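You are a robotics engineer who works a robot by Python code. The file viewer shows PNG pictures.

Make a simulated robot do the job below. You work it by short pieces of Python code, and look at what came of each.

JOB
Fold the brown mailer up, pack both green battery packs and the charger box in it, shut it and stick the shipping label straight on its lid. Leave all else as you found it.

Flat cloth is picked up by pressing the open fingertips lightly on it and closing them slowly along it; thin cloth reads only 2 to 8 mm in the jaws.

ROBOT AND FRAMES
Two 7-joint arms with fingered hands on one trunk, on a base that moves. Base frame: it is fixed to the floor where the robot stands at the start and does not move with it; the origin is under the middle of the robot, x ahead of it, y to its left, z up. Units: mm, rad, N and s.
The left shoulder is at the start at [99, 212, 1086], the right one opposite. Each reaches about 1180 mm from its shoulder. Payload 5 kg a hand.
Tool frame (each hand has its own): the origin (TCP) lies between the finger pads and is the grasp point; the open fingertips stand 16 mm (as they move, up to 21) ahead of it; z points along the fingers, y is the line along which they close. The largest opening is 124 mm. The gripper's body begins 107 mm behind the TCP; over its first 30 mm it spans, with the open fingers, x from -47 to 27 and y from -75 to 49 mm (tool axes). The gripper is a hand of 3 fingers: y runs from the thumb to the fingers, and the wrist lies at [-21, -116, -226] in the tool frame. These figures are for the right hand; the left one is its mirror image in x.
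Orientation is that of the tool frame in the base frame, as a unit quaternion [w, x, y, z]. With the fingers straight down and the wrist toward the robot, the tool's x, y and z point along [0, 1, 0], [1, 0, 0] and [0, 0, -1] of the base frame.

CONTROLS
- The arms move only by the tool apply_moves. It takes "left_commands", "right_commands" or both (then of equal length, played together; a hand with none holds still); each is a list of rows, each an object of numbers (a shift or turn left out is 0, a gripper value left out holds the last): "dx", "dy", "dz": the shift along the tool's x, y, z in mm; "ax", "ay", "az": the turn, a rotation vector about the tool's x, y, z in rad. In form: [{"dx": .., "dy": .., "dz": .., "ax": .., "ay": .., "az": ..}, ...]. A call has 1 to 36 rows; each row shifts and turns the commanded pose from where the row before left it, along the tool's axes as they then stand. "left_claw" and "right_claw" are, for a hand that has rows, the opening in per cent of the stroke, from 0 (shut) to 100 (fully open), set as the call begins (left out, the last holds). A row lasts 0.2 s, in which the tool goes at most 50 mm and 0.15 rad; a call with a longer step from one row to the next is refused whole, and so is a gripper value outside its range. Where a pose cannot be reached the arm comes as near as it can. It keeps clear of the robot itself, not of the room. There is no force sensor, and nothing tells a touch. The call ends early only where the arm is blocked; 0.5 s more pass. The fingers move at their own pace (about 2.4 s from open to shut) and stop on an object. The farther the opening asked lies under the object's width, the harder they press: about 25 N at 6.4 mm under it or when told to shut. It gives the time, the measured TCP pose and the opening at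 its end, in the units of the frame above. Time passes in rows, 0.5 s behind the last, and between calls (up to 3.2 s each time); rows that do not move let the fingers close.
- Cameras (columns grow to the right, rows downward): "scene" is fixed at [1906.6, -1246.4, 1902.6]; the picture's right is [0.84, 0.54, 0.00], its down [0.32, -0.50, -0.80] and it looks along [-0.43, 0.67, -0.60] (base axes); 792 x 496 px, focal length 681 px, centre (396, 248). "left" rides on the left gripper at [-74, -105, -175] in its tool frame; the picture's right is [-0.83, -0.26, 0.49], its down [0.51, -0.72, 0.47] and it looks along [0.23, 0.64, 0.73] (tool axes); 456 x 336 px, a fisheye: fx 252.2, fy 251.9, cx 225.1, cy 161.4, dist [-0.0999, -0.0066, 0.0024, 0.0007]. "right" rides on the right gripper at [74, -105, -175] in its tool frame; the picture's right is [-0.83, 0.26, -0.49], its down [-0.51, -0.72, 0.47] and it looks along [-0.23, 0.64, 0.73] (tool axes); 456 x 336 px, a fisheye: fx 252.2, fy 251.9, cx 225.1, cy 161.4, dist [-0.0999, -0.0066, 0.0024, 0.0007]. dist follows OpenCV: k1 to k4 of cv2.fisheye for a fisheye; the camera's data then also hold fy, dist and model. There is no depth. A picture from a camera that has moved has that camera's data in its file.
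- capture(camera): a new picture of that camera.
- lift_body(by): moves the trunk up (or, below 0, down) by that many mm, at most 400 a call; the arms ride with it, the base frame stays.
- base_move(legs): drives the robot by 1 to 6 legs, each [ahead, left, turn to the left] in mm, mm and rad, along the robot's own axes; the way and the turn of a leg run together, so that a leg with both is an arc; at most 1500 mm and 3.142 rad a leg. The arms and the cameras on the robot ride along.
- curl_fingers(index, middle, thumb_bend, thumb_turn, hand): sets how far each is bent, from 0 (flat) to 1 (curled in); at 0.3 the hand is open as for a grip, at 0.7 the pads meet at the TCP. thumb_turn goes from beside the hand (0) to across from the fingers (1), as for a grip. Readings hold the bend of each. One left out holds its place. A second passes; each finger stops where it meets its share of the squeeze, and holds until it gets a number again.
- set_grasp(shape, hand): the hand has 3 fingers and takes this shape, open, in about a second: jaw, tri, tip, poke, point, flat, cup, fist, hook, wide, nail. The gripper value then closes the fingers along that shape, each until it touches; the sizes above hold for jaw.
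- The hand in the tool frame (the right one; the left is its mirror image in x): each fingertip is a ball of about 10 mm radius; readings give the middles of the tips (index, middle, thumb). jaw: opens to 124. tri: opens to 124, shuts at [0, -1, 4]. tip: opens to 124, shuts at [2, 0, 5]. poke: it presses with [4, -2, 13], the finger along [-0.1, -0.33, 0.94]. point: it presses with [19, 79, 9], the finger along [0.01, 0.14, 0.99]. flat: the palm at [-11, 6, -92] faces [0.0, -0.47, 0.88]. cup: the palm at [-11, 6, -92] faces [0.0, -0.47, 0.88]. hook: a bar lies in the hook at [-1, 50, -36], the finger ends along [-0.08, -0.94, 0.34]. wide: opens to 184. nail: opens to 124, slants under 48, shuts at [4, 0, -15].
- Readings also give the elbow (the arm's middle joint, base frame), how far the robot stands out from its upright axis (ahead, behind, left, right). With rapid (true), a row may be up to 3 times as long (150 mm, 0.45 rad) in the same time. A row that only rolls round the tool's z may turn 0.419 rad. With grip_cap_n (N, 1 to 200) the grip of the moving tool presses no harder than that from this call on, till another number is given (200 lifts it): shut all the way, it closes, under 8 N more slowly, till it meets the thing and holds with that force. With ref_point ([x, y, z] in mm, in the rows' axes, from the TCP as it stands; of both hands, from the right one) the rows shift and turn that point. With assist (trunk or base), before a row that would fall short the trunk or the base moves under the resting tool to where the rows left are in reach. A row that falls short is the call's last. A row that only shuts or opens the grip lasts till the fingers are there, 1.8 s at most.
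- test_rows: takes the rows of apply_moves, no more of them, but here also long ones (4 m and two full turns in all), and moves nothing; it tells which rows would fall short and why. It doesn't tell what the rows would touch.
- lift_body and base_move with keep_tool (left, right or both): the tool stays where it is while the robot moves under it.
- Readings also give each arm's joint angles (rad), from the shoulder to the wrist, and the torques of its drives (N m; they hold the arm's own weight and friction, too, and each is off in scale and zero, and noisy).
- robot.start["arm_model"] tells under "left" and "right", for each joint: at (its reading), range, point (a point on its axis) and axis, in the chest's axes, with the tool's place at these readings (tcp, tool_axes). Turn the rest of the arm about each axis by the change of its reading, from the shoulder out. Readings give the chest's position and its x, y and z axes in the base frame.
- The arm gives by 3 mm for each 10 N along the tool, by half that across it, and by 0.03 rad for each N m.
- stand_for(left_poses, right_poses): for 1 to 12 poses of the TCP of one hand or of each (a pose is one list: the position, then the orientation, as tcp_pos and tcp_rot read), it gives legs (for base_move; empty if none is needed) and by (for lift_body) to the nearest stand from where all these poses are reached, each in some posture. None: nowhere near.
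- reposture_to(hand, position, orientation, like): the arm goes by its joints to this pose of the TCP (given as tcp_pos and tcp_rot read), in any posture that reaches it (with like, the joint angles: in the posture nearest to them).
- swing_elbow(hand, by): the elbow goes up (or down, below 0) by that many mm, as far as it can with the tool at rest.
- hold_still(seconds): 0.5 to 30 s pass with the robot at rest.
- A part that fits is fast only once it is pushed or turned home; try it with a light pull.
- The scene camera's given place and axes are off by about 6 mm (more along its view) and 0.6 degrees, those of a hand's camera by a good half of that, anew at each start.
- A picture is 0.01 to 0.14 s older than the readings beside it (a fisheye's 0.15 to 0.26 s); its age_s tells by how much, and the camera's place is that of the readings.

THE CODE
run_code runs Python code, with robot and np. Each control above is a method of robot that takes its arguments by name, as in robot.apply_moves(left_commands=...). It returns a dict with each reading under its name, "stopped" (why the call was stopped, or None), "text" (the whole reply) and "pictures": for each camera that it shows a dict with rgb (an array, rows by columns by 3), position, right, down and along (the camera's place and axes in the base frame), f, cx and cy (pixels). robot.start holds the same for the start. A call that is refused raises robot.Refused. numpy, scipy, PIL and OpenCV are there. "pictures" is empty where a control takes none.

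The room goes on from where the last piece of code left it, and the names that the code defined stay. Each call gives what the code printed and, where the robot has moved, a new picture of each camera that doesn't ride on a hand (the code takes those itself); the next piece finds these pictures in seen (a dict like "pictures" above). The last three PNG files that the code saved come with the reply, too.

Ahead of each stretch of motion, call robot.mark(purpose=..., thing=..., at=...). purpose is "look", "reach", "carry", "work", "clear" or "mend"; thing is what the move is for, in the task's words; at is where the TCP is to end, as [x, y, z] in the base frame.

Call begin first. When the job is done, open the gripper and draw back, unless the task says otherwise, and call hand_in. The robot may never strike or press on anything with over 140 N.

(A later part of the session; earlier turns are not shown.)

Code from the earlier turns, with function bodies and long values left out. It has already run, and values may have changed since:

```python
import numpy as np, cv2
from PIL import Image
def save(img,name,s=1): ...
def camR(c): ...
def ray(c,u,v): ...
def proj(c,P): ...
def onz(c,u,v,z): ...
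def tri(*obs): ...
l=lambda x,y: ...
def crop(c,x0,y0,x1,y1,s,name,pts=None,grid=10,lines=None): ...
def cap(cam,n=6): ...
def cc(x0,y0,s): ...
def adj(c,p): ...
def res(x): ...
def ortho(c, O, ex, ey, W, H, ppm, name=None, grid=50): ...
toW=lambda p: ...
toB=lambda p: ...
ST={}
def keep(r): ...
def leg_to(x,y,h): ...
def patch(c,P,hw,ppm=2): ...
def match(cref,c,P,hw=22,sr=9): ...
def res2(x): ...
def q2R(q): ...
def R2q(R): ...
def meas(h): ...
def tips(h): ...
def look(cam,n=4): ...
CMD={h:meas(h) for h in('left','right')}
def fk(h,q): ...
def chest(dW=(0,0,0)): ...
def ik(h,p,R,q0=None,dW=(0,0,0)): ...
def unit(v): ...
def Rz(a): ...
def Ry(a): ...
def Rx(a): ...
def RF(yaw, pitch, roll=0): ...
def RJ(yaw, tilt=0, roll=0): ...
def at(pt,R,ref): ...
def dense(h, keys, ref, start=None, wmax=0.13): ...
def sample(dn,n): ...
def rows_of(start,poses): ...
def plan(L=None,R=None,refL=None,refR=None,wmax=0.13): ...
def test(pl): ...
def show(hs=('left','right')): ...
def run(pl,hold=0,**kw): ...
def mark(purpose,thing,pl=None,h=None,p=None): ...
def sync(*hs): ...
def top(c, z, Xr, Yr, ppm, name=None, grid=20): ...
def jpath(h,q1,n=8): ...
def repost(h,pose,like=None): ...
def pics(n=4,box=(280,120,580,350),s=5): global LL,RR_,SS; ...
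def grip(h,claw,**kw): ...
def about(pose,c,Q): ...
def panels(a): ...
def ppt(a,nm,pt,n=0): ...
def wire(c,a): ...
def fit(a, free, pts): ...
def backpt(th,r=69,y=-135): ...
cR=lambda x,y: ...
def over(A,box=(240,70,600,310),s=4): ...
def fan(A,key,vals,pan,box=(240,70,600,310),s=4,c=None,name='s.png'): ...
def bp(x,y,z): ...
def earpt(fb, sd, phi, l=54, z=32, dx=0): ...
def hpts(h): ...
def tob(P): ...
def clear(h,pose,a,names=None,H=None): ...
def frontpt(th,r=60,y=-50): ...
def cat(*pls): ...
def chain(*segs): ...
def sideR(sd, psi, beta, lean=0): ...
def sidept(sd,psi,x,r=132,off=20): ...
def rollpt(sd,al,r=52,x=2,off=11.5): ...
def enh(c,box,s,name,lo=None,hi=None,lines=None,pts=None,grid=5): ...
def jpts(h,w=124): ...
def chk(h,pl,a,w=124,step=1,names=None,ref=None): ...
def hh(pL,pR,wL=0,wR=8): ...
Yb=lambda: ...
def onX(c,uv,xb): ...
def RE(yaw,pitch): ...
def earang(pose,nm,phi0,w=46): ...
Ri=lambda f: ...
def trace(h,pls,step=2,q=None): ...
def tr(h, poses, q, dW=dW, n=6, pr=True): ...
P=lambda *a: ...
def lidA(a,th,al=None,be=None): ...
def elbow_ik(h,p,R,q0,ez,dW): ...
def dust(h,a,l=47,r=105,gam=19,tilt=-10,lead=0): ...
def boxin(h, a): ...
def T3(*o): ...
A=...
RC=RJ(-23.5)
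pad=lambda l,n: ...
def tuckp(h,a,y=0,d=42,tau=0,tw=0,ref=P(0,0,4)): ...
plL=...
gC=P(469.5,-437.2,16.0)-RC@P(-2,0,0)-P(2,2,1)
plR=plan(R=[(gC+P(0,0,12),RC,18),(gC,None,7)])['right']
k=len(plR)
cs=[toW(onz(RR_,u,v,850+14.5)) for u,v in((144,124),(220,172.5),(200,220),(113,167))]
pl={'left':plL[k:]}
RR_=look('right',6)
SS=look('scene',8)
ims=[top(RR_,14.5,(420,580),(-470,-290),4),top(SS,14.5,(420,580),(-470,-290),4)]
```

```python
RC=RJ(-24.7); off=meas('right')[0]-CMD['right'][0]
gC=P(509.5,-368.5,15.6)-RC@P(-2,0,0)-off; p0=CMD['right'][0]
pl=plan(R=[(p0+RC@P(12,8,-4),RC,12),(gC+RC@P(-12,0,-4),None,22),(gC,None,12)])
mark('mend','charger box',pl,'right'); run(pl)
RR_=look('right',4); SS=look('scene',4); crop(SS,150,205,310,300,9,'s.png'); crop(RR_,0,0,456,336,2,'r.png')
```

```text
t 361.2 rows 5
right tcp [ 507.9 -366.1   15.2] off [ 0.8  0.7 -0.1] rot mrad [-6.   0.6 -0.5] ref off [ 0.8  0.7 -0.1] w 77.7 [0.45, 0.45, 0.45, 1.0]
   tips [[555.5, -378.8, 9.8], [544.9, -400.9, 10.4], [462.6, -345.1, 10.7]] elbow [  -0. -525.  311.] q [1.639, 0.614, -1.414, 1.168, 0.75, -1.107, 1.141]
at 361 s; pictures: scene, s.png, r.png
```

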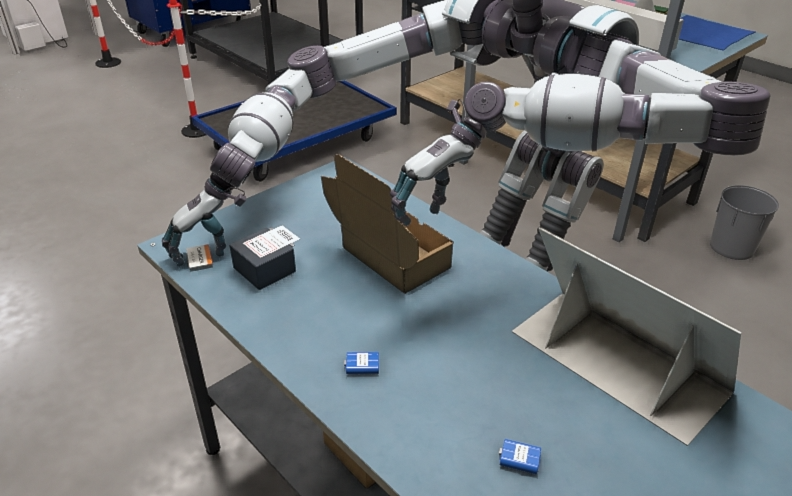

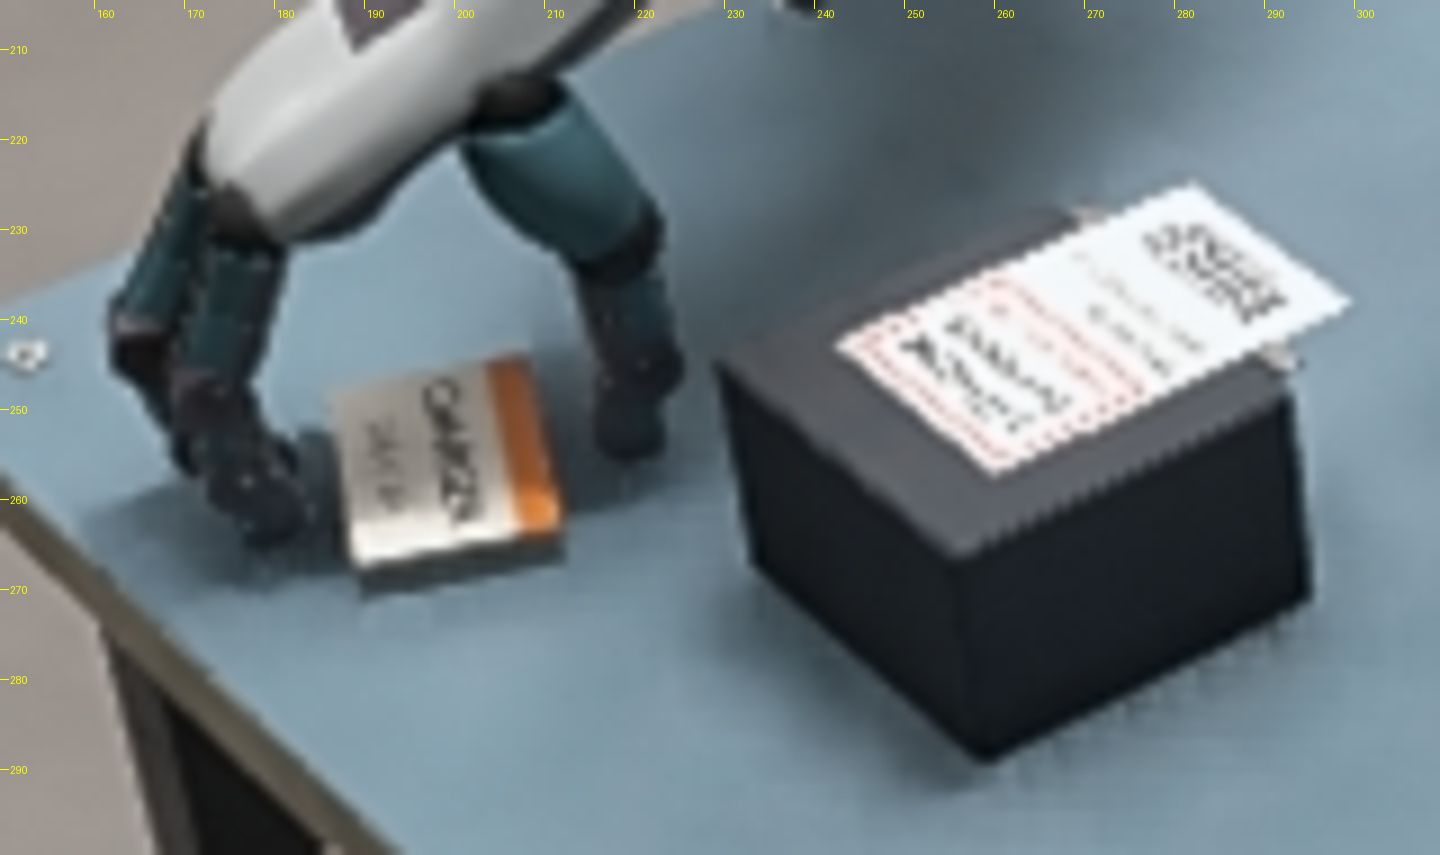

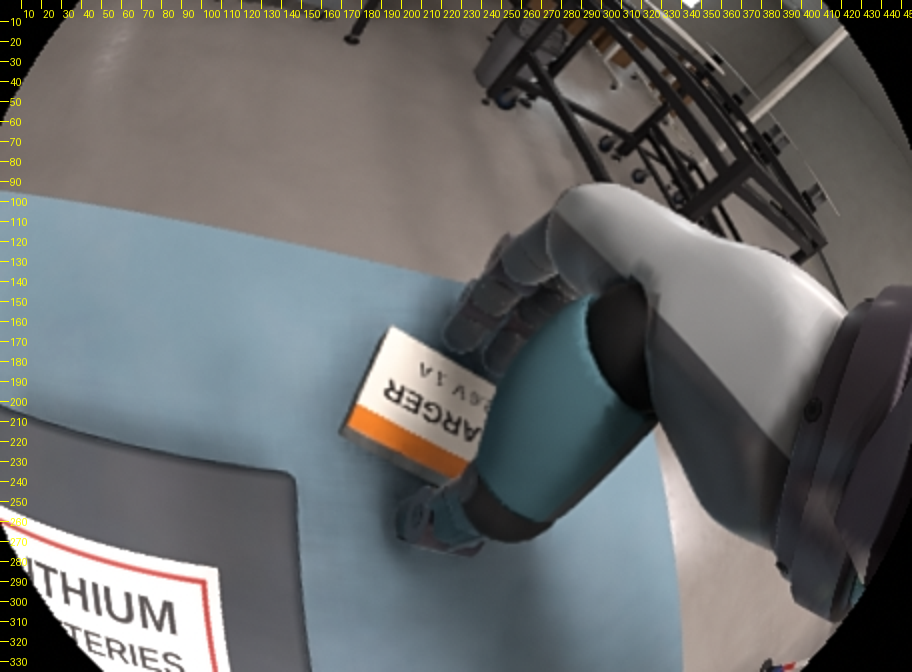

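```python
mark('reach','charger box',p=gC); run({'right':[CMD['right']]*4},right_claw=34)
if 46<ST['right_gripper_width']<60:
    pl=plan(R=[(gC+P(0,0,12),None,7),(gC+P(-12,-4,55),None,20)]); mark('carry','charger box',p=bp(-2,0,38)); run(pl)
RR_=look('right',6); SS=look('scene',4); crop(SS,150,195,310,290,9,'s.png'); crop(RR_,0,0,456,336,2,'r.png'); RR2=RR_
```

```text
t 362.5 rows 4
right tcp [ 508.4 -365.8   15.6] off [1.3 1.  0.3] rot mrad [-2.2 -1.8 -2.3] ref off [1.3 1.  0.3] w 49.8 [0.55, 0.55, 0.54, 1.0]
   tips [[542.1, -372.4, 10.1], [532.5, -394.7, 12.2], [475.0, -350.1, 12.4]] elbow [   0. -525.  309.] q [1.639, 0.613, -1.412, 1.166, 0.75, -1.103, 1.141]
t 363.8 rows 4
right tcp [ 496.4 -369.1   68.5] off [ 1.3  1.7 -1.8] rot mrad [ 0.2  2.  -0.5] ref off [ 1.3  1.7 -1.8] w 48.2 [0.55, 0.56, 0.55, 1.0]
   tips [[529.1, -375.7, 64.0], [518.5, -397.0, 64.2], [463.1, -353.7, 64.0]] elbow [  -6. -547.  333.] q [1.691, 0.667, -1.403, 1.269, 0.787, -1.182, 1.138]
at 364 s; pictures: scene, s.png, r.png
```

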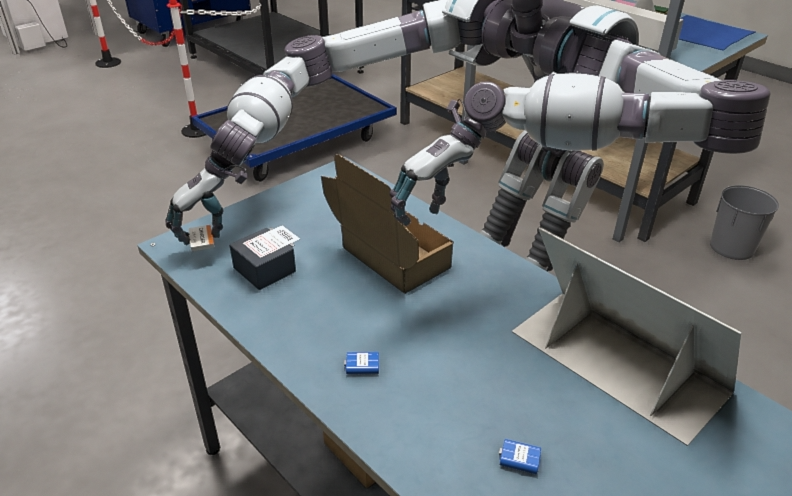

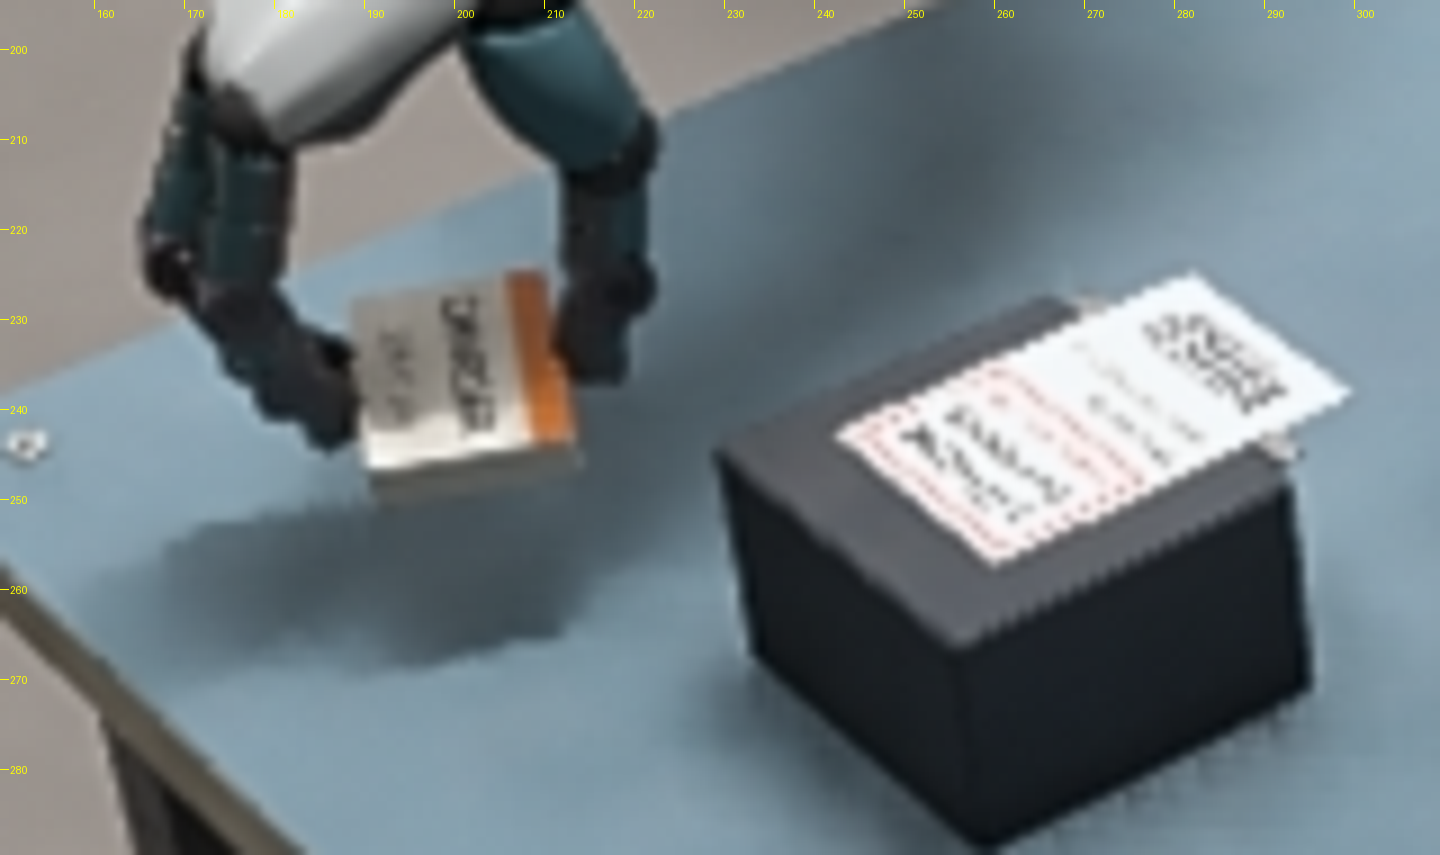

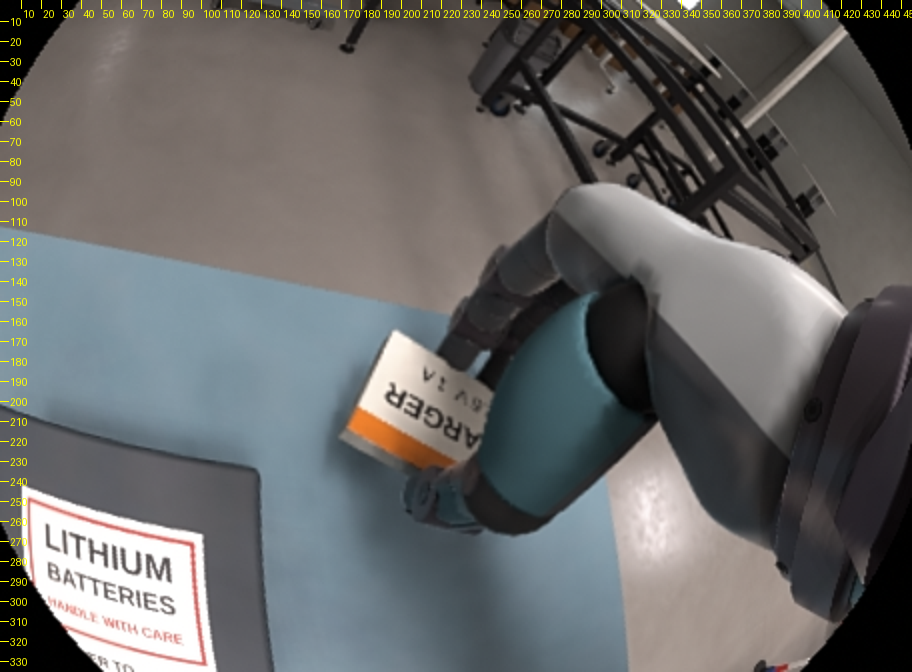

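```python
RB=RJ(A['yaw']-1)
pl=plan(R=[(P(440,-385,130),RJ(-22),38),(P(250,-372,140),RJ(-14),45),(P(118,-255,138),RJ(-8),45),(bp(-14,-60,128),RB,40),(bp(-2,3,88),RB,25),(bp(-2,3,48),None,18),(bp(-2,3,36),None,6)])
chk('right',pl,A,50,2); print([hh(CMD['left'],b,62,50)[0] for b in pl['right']]); test(pl)
mark('carry','charger box',pl,'right'); run(pl)
pics(4); over(A,(280,140,480,310),7)
```

```text
[ 351. -330.  101.] [('DR', 176, 17), ('tuck', 191, 17), ('lid', 205, 18)] low 86
[ 286. -339.  133.] [('DR', 154, 18), ('tuck', 156, 18), ('lid', 172, 18)] low 119
[ 200. -338.  139.] [('DR', 118, 18), ('tuck', 123, 18), ('lid', 142, 18)] low 124
[ 114. -332.  140.] [('DR', 130, 10), ('tuck', 139, 18), ('lid', 155, 18)] low 125
[  37. -293.  139.] [('DR', 101, 1), ('lid', 167, 3), ('tuck', 168, 18)] low 125
[ -13. -225.  138.] [('DR', 49, 2), ('OR', 104, 0), ('BR', 108, 0)] low 124
[ -15. -148.  135.] [('DR', 33, 2), ('lid', 44, 2), ('OR', 47, 0)] low 121
[-14. -72. 130.] [('lid', 33, 2), ('DR', 37, 6), ('IR', 43, 4)] low 115
[ -8. -22. 114.] [('lid', 26, 2), ('F', 42, 8), ('tuck', 49, 3)] low 100
[-2.  3. 81.] [('lid', 17, 2), ('B', 34, 1), ('F', 35, 8)] low 67
[-2.  3. 48.] [('lid', 15, 2), ('B', 22, 2), ('F', 24, 9)] low 33
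[-2.  3. 36.] [('lid', 14, 2), ('B', 16, 2), ('F', 19, 10)] low 21
[378, 375, 371, 369, 371, 357, 345, 328, 308, 285, 258, 227, 198, 172, 150, 139, 126, 117, 122, 134, 145, 149, 153]
23 rows: every row is in reach
right fingertips at the last pose, as now bent (base frame): [[1186.0, -115.0, 881.0], [1163.0, -107.0, 881.0], [1200.0, -46.0, 882.0]]
t 368.7 rows 23
right tcp [139.7 -29.   37.2] off [0.4 0.6 1.2] rot mrad [0.  0.  3.1] ref off [0.4 0.6 1.2] w 47.5 [0.56, 0.56, 0.54, 1.0]
   tips [[171.8, -22.6, 32.0], [170.8, -46.0, 32.3], [102.5, -27.6, 32.7]] elbow [   6. -484.  263.] q [1.555, 0.518, -1.562, 2.155, 0.518, -1.655, 1.628]
at 369 s; pictures: scene, s.png, l.png
```

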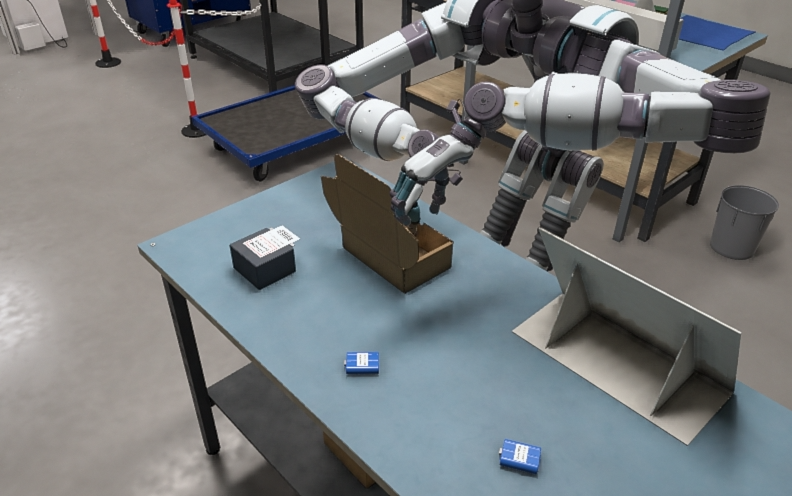

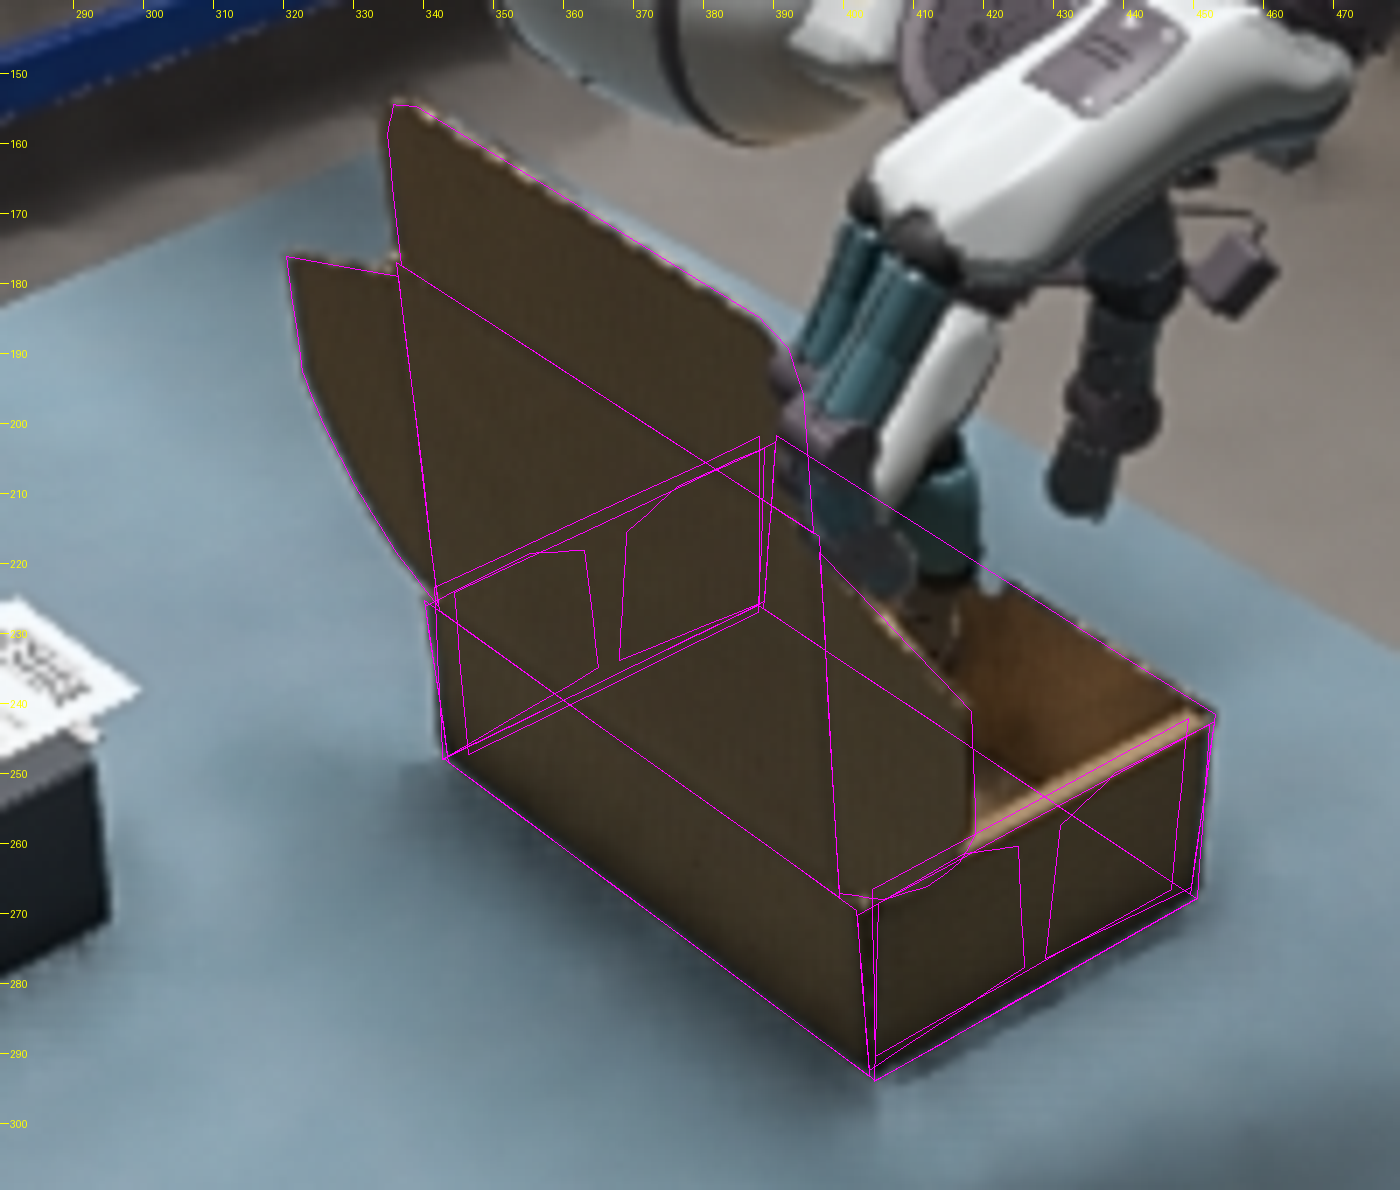

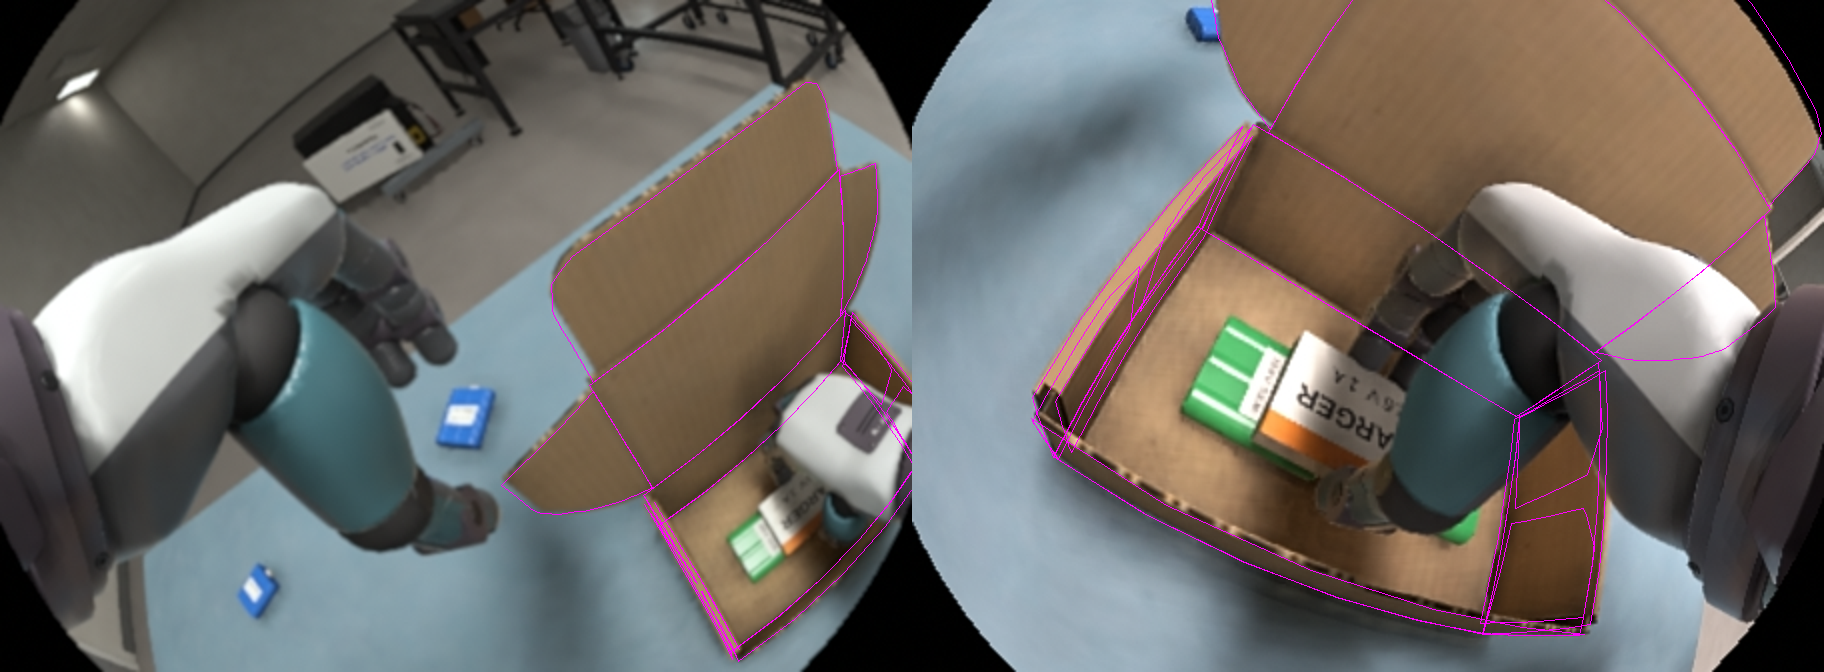

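```python
DP=dict(l=47,r=104,gam=23,tilt=-10)
pD,RD_=dust('right',A,**DP); pre=pD-RD_[:,2]*50
def seqR():
    return chain(dict(R=[(bp(-2,3,35),None,0.5)]),dict(R=[(bp(-2,3,62),None,14),(bp(-12,-20,125),None,35),(bp(-25,-170,165),RJ(45),45),(bp(25,-225,225),RJ(110,-4),45),(pre+P(-8,-8,12),Rz(-12)@RD_,40),(pre,RD_,20)]))
plR=seqR(); chk('right',plR,A,62,2); print(len(plR['right'])); q=trace('right',plR['right'],4)
ks=[dust('right',lidA(A,th,al,20),lead=ld,**DP) for th,al,ld in((94,0,0),(94,45,10),(85,90,0),(62,97,0),(38,97,0))]
tr('right',[(pre,RD_)]+ks,q,(0,0,0))
ksL=[dust('left',lidA(A,th,al,20),lead=ld,**DP) for th,al,ld in((94,0,0),(94,45,10),(85,90,0),(62,97,0),(38,97,0))]
tk=[tuckp('left',dict(A,tuck=be),0,42,tau,-7) for be,tau in((0,-12),(45,-10),(82,15))]
tr('left',[CMD['left']]+tk+[(bp(-20,100,260),RJ(-40,30)),(bp(20,220,240),RJ(-110))]+ksL,ST['left_joint angles'],(0,0,0))
```

```text
[-2.  3. 35.] [('lid', 11, 2), ('B', 13, 2), ('F', 16, 10)] low 21
[-2.  3. 49.] [('lid', 12, 2), ('F', 20, 9), ('B', 20, 1)] low 34
[-6. -5. 96.] [('lid', 19, 2), ('F', 28, 8), ('B', 40, 0)] low 82
[-15. -39. 135.] [('lid', 30, 6), ('tuck', 46, 6), ('F', 52, 8)] low 121
[-21. -91. 148.] [('lid', 36, 6), ('DR', 42, 6), ('tuck', 44, 6)] low 134
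[ -25. -143.  157.] [('DR', 44, 6), ('lid', 45, 6), ('tuck', 49, 6)] low 142
[ -25. -174.  168.] [('DR', 53, 6), ('lid', 59, 6), ('tuck', 60, 6)] low 153
[ -18. -193.  183.] [('DR', 62, 5), ('lid', 67, 6), ('tuck', 68, 6)] low 167
[  -6. -209.  199.] [('DR', 63, 5), ('lid', 74, 6), ('tuck', 74, 6)] low 183
[   8. -220.  214.] [('DR', 62, 4), ('tuck', 79, 6), ('lid', 82, 5)] low 197
[  22. -225.  224.] [('DR', 61, 4), ('tuck', 83, 6), ('lid', 85, 5)] low 206
[  35. -222.  229.] [('DR', 60, 4), ('lid', 86, 4), ('tuck', 87, 5)] low 212
[  49. -212.  233.] [('DR', 58, 4), ('lid', 78, 4), ('tuck', 80, 4)] low 215
[  64. -198.  236.] [('DR', 48, 8), ('lid', 68, 4), ('tuck', 70, 4)] low 217
[  76. -185.  237.] [('DR', 42, 8), ('lid', 61, 4), ('tuck', 62, 4)] low 216
[  86. -175.  225.] [('DR', 35, 8), ('lid', 56, 4), ('tuck', 58, 4)] low 204
31
[-2.  3. 35.] [ 1.6  0.5 -1.6  2.1  0.5 -1.6  1.6] 0.0 elbow [   5. -486.  262.] wrist [ 22. -44. 261.]
[-6. -5. 96.] [ 1.6  0.5 -1.5  2.2  0.6 -1.7  1.6] 0.0 elbow [  13. -494.  291.] wrist [ 18. -52. 322.]
[-21. -91. 148.] [ 1.7  0.8 -1.4  2.4  0.8 -1.4  1.2] 0.0 elbow [ -64. -615.  346.] wrist [  13. -180.  374.]
[ -25. -174.  168.] [ 1.7  1.1 -1.4  2.3  1.2 -1.   0.4] 0.0 elbow [-166. -693.  379.] wrist [  47. -305.  394.]
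[  -6. -209.  199.] [ 1.7  1.1 -1.2  2.1  1.7 -1.1 -0.4] 0.0 elbow [-160. -690.  379.] wrist [ 120. -351.  429.]
[  22. -225.  224.] [ 1.7  1.  -1.2  1.9  2.  -1.4 -1. ] 0.0 elbow [-107. -656.  375.] wrist [ 201. -349.  456.]
[  49. -212.  233.] [ 1.7  0.9 -1.1  1.8  2.  -1.6 -1.5] 0.0 elbow [ -78. -631.  363.] wrist [ 240. -339.  462.]
[  76. -185.  237.] [ 1.7  0.8 -1.1  1.7  2.1 -1.7 -2. ] 0.0 elbow [ -46. -598.  351.] wrist [ 277. -317.  463.]
[ 225. -192.  179.] [ 1.6  0.7 -1.2  1.6  2.  -1.8 -2.2] 0.0 el [ -17. -557.  327.] wr [ 312. -271.  405.]
[ 193. -177.  182.] [ 1.6  0.9 -1.1  2.   1.7 -1.3 -1.2] 0.0 el [ -81. -625.  329.] wr [ 186. -281.  414.]
[ 164. -142.  175.] [ 1.5  0.9 -1.2  2.3  1.1 -1.2 -0.3] 0.0 el [ -83. -621.  310.] wr [  66. -213.  399.]
[ 130. -135.  146.] [ 1.3  0.9 -1.2  2.5  0.3 -1.2 -0.1] 0.0 el [-126. -624.  241.] wr [ -55. -192.  310.]
[ 110. -134.  103.] [ 1.   0.9 -1.4  2.5 -0.6 -1.1  0. ] 0.0 el [-200. -625.  172.] wr [-127. -189.  179.]
[238. -37. 270.] [ 2.3  0.7 -1.8  2.2  0.9 -1.2  1.5] 0.0 el [ -7. 435. 546.] wr [ 98.  10. 477.]
[205. -35. 259.] [ 2.1  0.7 -2.   2.4 -0.2 -1.6  1.8] 0.0 el [ 11. 431. 459.] wr [-38.  16. 313.]
[191. -35. 235.] [ 2.   0.6 -2.1  2.4 -0.5 -1.8  1.8] 0.0 el [ 33. 398. 417.] wr [-60.   4. 237.]
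[126.  68. 260.] [ 2.7  1.2 -2.5  2.5  0.3 -0.5  1.4] 0.0 el [-221.  595.  529.] wr [-24. 221. 397.]
[171. 186. 240.] [ 2.4  1.1 -2.   1.8  2.4 -1.2 -1.4] 0.0 el [-123.  547.  528.] wr [231. 288. 465.]
[239. 119. 179.] [ 2.1  0.8 -1.9  1.5  2.3 -1.6 -2.6] 0.0 el [-11. 456. 484.] wr [333. 189. 405.]
[206. 106. 182.] [ 2.3  1.  -2.   1.9  2.2 -0.9 -1.6] 0.0 el [-88. 527. 508.] wr [208. 211. 414.]
[174.  74. 175.] [ 2.4  1.  -2.1  2.2  1.3 -0.7 -0.3] 0.0 el [-104.  535.  526.] wr [ 83. 154. 399.]
[140.  70. 146.] [ 2.   1.1 -2.   2.5  0.2 -0.9  0.2] 0.0 el [-130.  562.  425.] wr [-39. 144. 311.]
[119.  71. 103.] [ 1.6  1.1 -2.   2.5 -0.7 -1.   0.5] 0.0 el [-149.  560.  334.] wr [-111.  147.  179.]
at 369 s; pictures: none, as the robot has not moved
```

```python
mark('clear','charger box',p=bp(-2,3,120)); run(plan(R=[(bp(-2,3,35),None,0.5)]),right_claw=52)
m0={h:meas(h) for h in('left','right')}
r=keep(robot.lift_body(by=85,keep_tool='left'))
for h in m0: CMD[h]=(CMD[h][0]+meas(h)[0]-m0[h][0],CMD[h][1])
show(); print(ST['trunk travel left (down, up)'],toW(ST['chest position']))
pics(4); over(A,(280,140,480,310),7)
```

```text
t 370.3 rows 2
right tcp [140.1 -28.7  34.9] off [ 0.8  0.9 -0.1] rot mrad [0.  0.  3.1] ref off [ 0.8  0.9 -0.1] w 64.9 [0.49, 0.49, 0.49, 1.0]
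   tips [[182.6, -22.3, 29.6], [180.8, -46.7, 29.8], [95.6, -25.4, 30.8]] elbow [   6. -486.  259.] q [1.552, 0.518, -1.566, 2.154, 0.513, -1.653, 1.63]
left tcp [241.9 134.3 266.7] off [-4.8 -4.1 -0.7] rot mrad [0.6 5.7 2.5] ref off [-4.8 -4.1 -0.7] w 62.8 [0.5, 0.5, 0.5, 1.0]
   tips [[280.9, 118.8, 267.0], [284.8, 141.9, 267.9], [199.4, 140.7, 258.2]] elbow [-140.  532.  594.] q [1.991, 0.991, -2.053, 2.056, 0.843, -0.887, 1.255]
right tcp [139.8 -29.4 117.5] off [ 0.8  0.9 -0.1] rot mrad [-2.5  5.8  5.1] ref off [ 0.8  0.9 -0.1] w 64.9 [0.49, 0.49, 0.49, 1.0]
   tips [[182.2, -22.9, 111.9], [180.5, -47.4, 112.2], [95.3, -26.2, 113.6]] elbow [-131. -429.  198.] q [0.833, 0.387, -1.03, 2.028, 0.244, -1.742, 1.121]
[-562.0, 2.0] [-457.   -57.6  529.9]
at 372 s; pictures: scene, s.png, l.png
```

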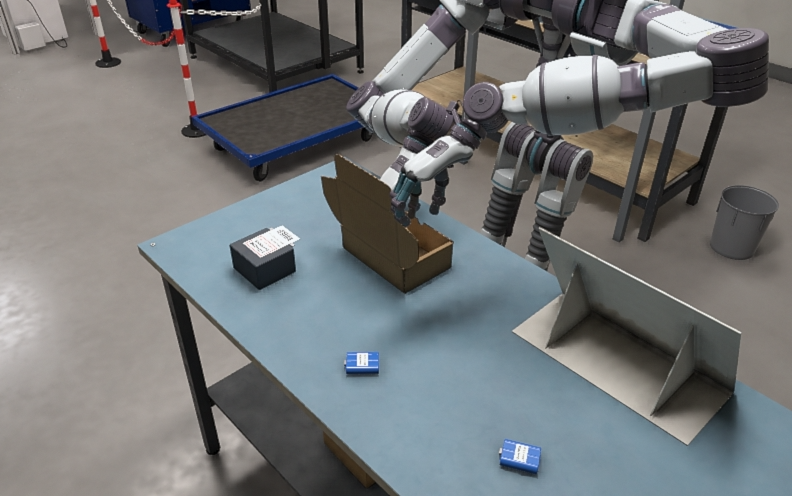

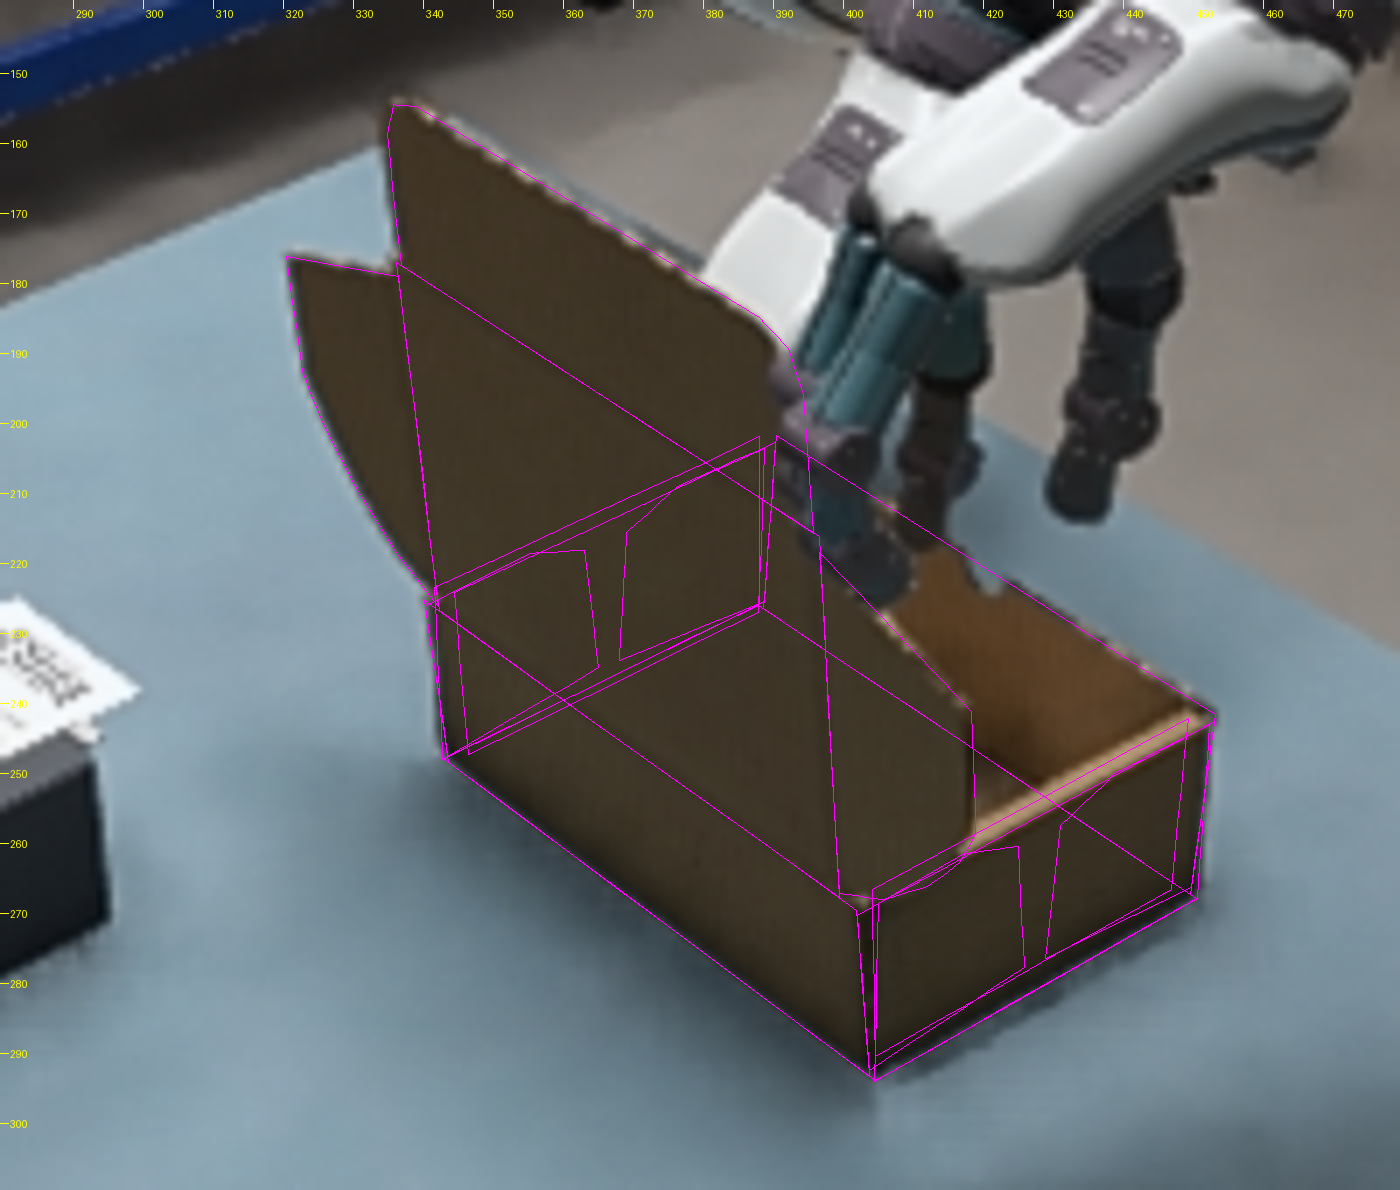

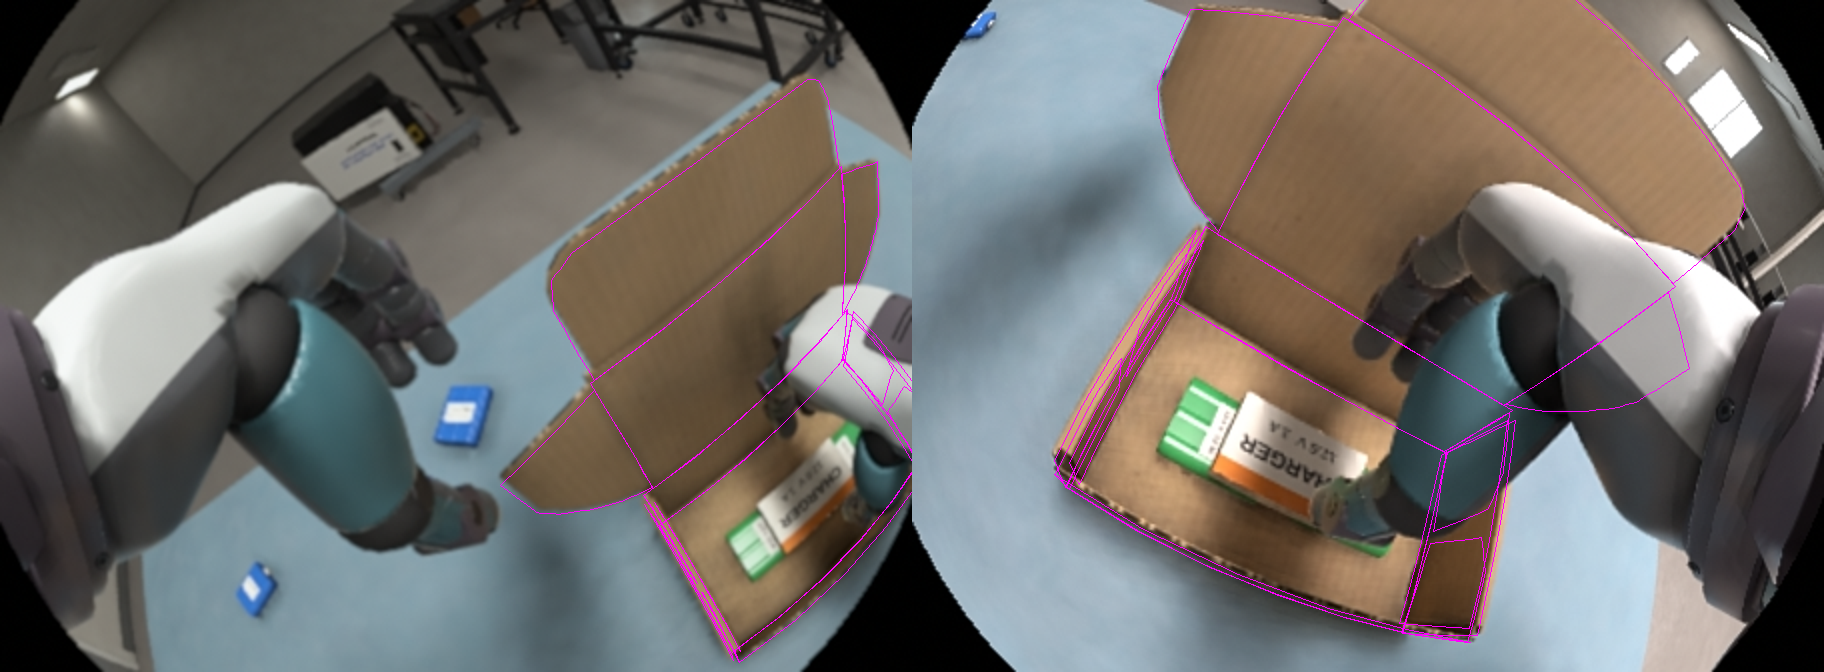

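```python
offL=meas('left')[0]-CMD['left'][0]
out=(bp(-10,-235,200),RJ(25))
plR=plan(R=[(bp(-15,-70,140),RJ(2),35),(bp(-18,-170,175),RJ(14),45),(out[0],out[1],45)])['right']
pT,RT=tuckp('left',A,5,42,-12,-7)
plL=plan(L=[(pT-offL*0.5,RT,26)])['left']
n=max(len(plR),len(plL)); pl={'left':pad(plL,n),'right':pad(plR,n)}
print([hh(a,b,62,62)[0] for a,b in zip(pl['left'],pl['right'])]); chk('left',pl,A,45,2); chk('right',pl,A,50,2)
q0=trace('right',plR,3)
qT=elbow_ik('right',pre,RD_,[1.9,.7,-1.8,1.6,2.2,-1.5,-2.2],540,(0,0,0)); print(qT.round(2))
def jsim(h,q0,qT,a,w=45,n=9):
    c,C=chest(); q0=np.array(q0)
    for s in np.linspace(0,1,n):
        p,B,pts=fk(h,q0+(qT-q0)*s); Pp,rad=jpts(h,w); Q=(p+Pp@B.T)@C.T+c; cl=clear(h,(C@p+c,C@B),a,None,jpts(h,w)); k=min(cl,key=lambda k:cl[k][0])
        print(tob(C@p+c).round(),'el',(C@pts[3]+c).round(),'wr',(C@pts[5]+c).round(),'low',(Q[:,2]-rad).min().round(),k,cl[k])
jsim('right',q0,qT,A)
tr('right',[(pre,RD_)]+ks,qT,(0,0,0))
tr('left',[CMD['left']]+tk+[(bp(-20,100,260),RJ(-40,30)),(bp(20,220,240),RJ(-110))]+ksL,ST['left_joint angles'],(0,0,0))
```

```text
[109, 115, 124, 131, 140, 153, 168]
[ 98. 152. 268.] [('tuck', 35, 0), ('DL', 51, 8), ('lid', 52, 0)] low 251
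[ 98. 104. 269.] [('tuck', 19, 8), ('lid', 36, 8), ('DL', 41, 8)] low 252
[ 99.  55. 270.] [('tuck', 19, 8), ('lid', 36, 8), ('DL', 61, 8)] low 253
[ 99.   7. 270.] [('tuck', 19, 8), ('lid', 37, 8), ('DL', 100, 4)] low 254
[ -9. -26. 126.] [('lid', 27, 6), ('tuck', 49, 7), ('F', 50, 8)] low 112
[-16. -88. 146.] [('lid', 35, 6), ('DR', 36, 6), ('tuck', 43, 6)] low 131
[ -18. -162.  172.] [('DR', 41, 6), ('lid', 51, 2), ('tuck', 53, 2)] low 158
[ -10. -235.  200.] [('DR', 63, 1), ('lid', 97, 2), ('tuck', 97, 2)] low 186
[ -9. -26. 126.] [ 0.8  0.5 -1.   2.1  0.3 -1.7  1.1] 0.0 elbow [-148. -461.  200.] wrist [ 15. -77. 352.]
[ -18. -125.  159.] [ 0.8  0.7 -0.9  2.2  0.5 -1.6  0.9] 0.0 elbow [-192. -566.  244.] wrist [   6. -196.  384.]
[ -10. -235.  200.] [ 0.8  1.  -0.7  2.2  0.9 -1.3  0.5] 0.0 elbow [-257. -662.  322.] wrist [  25. -335.  425.]
[ 1.8  0.7 -1.8  1.4  2.3 -1.5 -2.6]
[ -10. -235.  200.] el [-257. -662.  322.] wr [  25. -335.  425.] low 186.0 DR (65, 1)
[ -13. -226.  173.] el [-222. -648.  330.] wr [  64. -320.  414.] low 153.0 DR (44, 6)
[ -12. -219.  156.] el [-188. -634.  345.] wr [ 102. -305.  404.] low 133.0 DR (54, 6)
[  -6. -212.  148.] el [-156. -619.  365.] wr [ 139. -290.  398.] low 124.0 DR (67, 5)
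[   6. -205.  147.] el [-126. -604.  391.] wr [ 174. -278.  395.] low 124.0 OR (66, 4)
[  21. -197.  153.] el [ -99. -589.  422.] wr [ 209. -271.  398.] low 132.0 DR (53, 9)
[  39. -189.  167.] el [ -77. -573.  458.] wr [ 242. -271.  406.] low 147.0 DR (26, 8)
[  61. -182.  190.] el [ -59. -558.  497.] wr [ 275. -277.  423.] low 171.0 DR (2, 8)
[  86. -175.  225.] el [ -47. -542.  540.] wr [ 307. -290.  451.] low 205.0 DR (28, 8)
[ 225. -192.  179.] [ 1.7  0.6 -1.8  1.4  2.3 -1.5 -2.6] 0.0 el [ -34. -523.  517.] wr [ 312. -271.  405.]
[ 193. -177.  182.] [ 1.8  0.8 -2.   1.8  2.1 -0.8 -1.6] 0.0 el [ -91. -595.  560.] wr [ 186. -281.  414.]
[ 164. -142.  175.] [ 1.8  0.8 -2.   2.1  1.  -0.7 -0.1] 0.0 el [ -90. -595.  561.] wr [  66. -213.  399.]
[ 130. -135.  146.] [ 1.5  0.8 -1.9  2.3  0.1 -1.   0.4] 0.0 el [-116. -611.  439.] wr [ -55. -192.  311.]
[ 110. -134.  103.] [ 1.2  0.8 -1.9  2.2 -0.7 -1.2  0.5] 0.0 el [-145. -599.  344.] wr [-127. -189.  179.]
[238. -37. 270.] [ 1.9  0.7 -2.   2.   0.8 -1.1  1.5] 0.0 el [-36. 412. 607.] wr [ 98.  10. 477.]
[205. -35. 259.] [ 1.7  0.7 -2.1  2.2 -0.3 -1.5  1.9] 0.0 el [-33. 418. 499.] wr [-38.  16. 313.]
[191. -35. 235.] [ 1.6  0.6 -2.2  2.2 -0.6 -1.7  1.9] 0.0 el [-21. 389. 453.] wr [-60.   4. 237.]
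[126.  68. 260.] [ 2.2  1.1 -2.5  2.3 -0.3 -0.5  1.9] 0.0 el [-203.  566.  610.] wr [-24. 221. 397.]
[171. 186. 240.] [ 2.2  0.8 -2.5  1.6 -0.5  1.   1.4] 0.0 el [-110.  477.  675.] wr [231. 288. 465.]
[239. 119. 179.] [ 1.9  0.6 -2.2  1.3 -0.6  1.4  0.3] 0.0 el [-18. 386. 591.] wr [333. 189. 405.]
[206. 106. 182.] [ 2.1  0.7 -2.4  1.7 -0.6  0.7  1.1] 0.0 el [-78. 452. 651.] wr [208. 211. 414.]
[174.  74. 175.] [ 2.1  0.8 -2.3  2.1 -2.   0.4  2.9] 0.0 el [-101.  485.  628.] wr [ 83. 154. 399.]
[140.  70. 146.] [ 0.8  1.  -1.2  2.3 -2.9  0.8  2.9] 0.0 el [-233.  541.  327.] wr [-39. 144. 311.]
[119.  71. 103.] [-0.1  0.4 -0.3  2.2 -2.9  0.5  1.9] 0.0 el [-497.  347.   93.] wr [-111.  147.  180.]
at 372 s; pictures: none, as the robot has not moved
```

```python
mark('reach','brown mailer (right dust flap)',p=pD); r=keep(robot.swing_elbow(hand='right',by=240)); show(['right'])
plR=plan(R=[(bp(-15,-70,140),RJ(12),35),(bp(-22,-175,172),RJ(48),45),(bp(25,-225,225),RJ(110,-4),45),(pre+P(-8,-8,12),Rz(-12)@RD_,40),(pre,RD_,20)],wmax=0.145)['right']
plL=[CMD['left']]*2+plan(L=[(pT-offL*0.5,RT,26)])['left']
n=max(len(plR),len(plL)); pl={'left':pad(plL,n),'right':pad(plR,n)}
print([hh(a,b,62,62)[0] for a,b in zip(pl['left'],pl['right'])]); chk('right',pl,A,50,3); q=trace('right',plR,4); tr('right',[(pre,RD_)]+ks,q,(0,0,0)); test(pl)
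```

```text
right tcp [139.8 -30.1 118.8] off [0.8 0.2 1.2] rot mrad [-4.  -0.4  5.1] ref off [0.8 0.2 1.2] w 64.9 [0.49, 0.49, 0.49, 1.0]
   tips [[182.2, -23.7, 113.5], [180.5, -48.1, 113.8], [95.3, -26.9, 114.7]] elbow [ -18. -473.  430.] q [1.491, 0.496, -1.763, 2.028, 0.628, -1.461, 1.709]
[136, 162, 178, 194, 194, 186, 171, 155, 139, 143, 145, 144, 145, 145, 144, 143, 142, 142, 143, 146, 150, 151, 153]
[-14. -62. 137.] [('lid', 31, 6), ('tuck', 45, 6), ('DR', 49, 6)] low 123
[ -21. -145.  160.] [('DR', 44, 6), ('lid', 46, 6), ('tuck', 48, 6)] low 146
[ -19. -189.  182.] [('DR', 61, 6), ('lid', 66, 6), ('tuck', 67, 6)] low 167
[  -1. -214.  206.] [('DR', 64, 4), ('tuck', 77, 6), ('lid', 80, 6)] low 190
[  22. -225.  224.] [('DR', 60, 4), ('tuck', 84, 6), ('lid', 87, 5)] low 207
[  45. -215.  232.] [('DR', 56, 4), ('lid', 81, 4), ('tuck', 83, 4)] low 215
[  68. -193.  236.] [('DR', 42, 8), ('lid', 63, 4), ('tuck', 65, 4)] low 217
[  86. -175.  225.] [('DR', 30, 8), ('lid', 52, 4), ('tuck', 54, 4)] low 204
[ -9. -30. 128.] [ 1.5  0.6 -1.8  2.1  0.6 -1.4  1.6] 0.0 elbow [ -40. -519.  446.] wrist [ 17. -89. 353.]
[ -21. -145.  160.] [ 1.6  1.  -1.9  2.2  0.9 -0.8  0.9] 0.0 elbow [-147. -648.  505.] wrist [  30. -259.  386.]
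[ -15. -198.  190.] [ 1.6  1.1 -1.7  2.   1.6 -0.8 -0.3] 0.0 elbow [-187. -675.  498.] wrist [  91. -340.  418.]
[  15. -223.  219.] [ 1.6  1.  -1.6  1.8  2.  -1.1 -1.1] 0.0 elbow [-149. -648.  489.] wrist [ 181. -355.  451.]
[  45. -215.  232.] [ 1.6  0.9 -1.5  1.6  2.1 -1.4 -1.6] 0.0 elbow [-113. -616.  479.] wrist [ 234. -342.  462.]
[  75. -186.  237.] [ 1.5  0.8 -1.4  1.5  2.1 -1.6 -2.2] 0.0 elbow [ -81. -580.  466.] wrist [ 276. -318.  463.]
[ 225. -192.  179.] [ 1.5  0.6 -1.5  1.4  2.  -1.6 -2.5] 0.0 el [ -47. -528.  441.] wr [ 312. -271.  405.]
[ 193. -177.  182.] [ 1.5  0.8 -1.5  1.8  1.8 -1.  -1.4] 0.0 el [-111. -609.  451.] wr [ 185. -281.  414.]
[ 164. -142.  175.] [ 1.4  0.8 -1.5  2.1  1.  -0.9 -0.3] 0.0 el [-122. -613.  429.] wr [  66. -213.  399.]
[ 130. -135.  146.] [ 1.1  0.9 -1.5  2.3  0.1 -1.   0.1] 0.0 el [-170. -619.  341.] wr [ -55. -192.  310.]
[ 110. -134.  103.] [ 0.8  0.8 -1.5  2.2 -0.7 -1.   0.2] 0.0 el [-232. -611.  263.] wr [-127. -189.  179.]
23 rows: every row is in reach
left fingertips at the last pose, as now bent (base frame): [[1136.0, -207.0, 1123.0], [1158.0, -216.0, 1123.0], [1178.0, -134.0, 1113.0]]
right fingertips at the last pose, as now bent (base frame): [[1002.0, -74.0, 1066.0], [1023.0, -81.0, 1075.0], [979.0, -156.0, 1078.0]]
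at 375 s; pictures: scene
```

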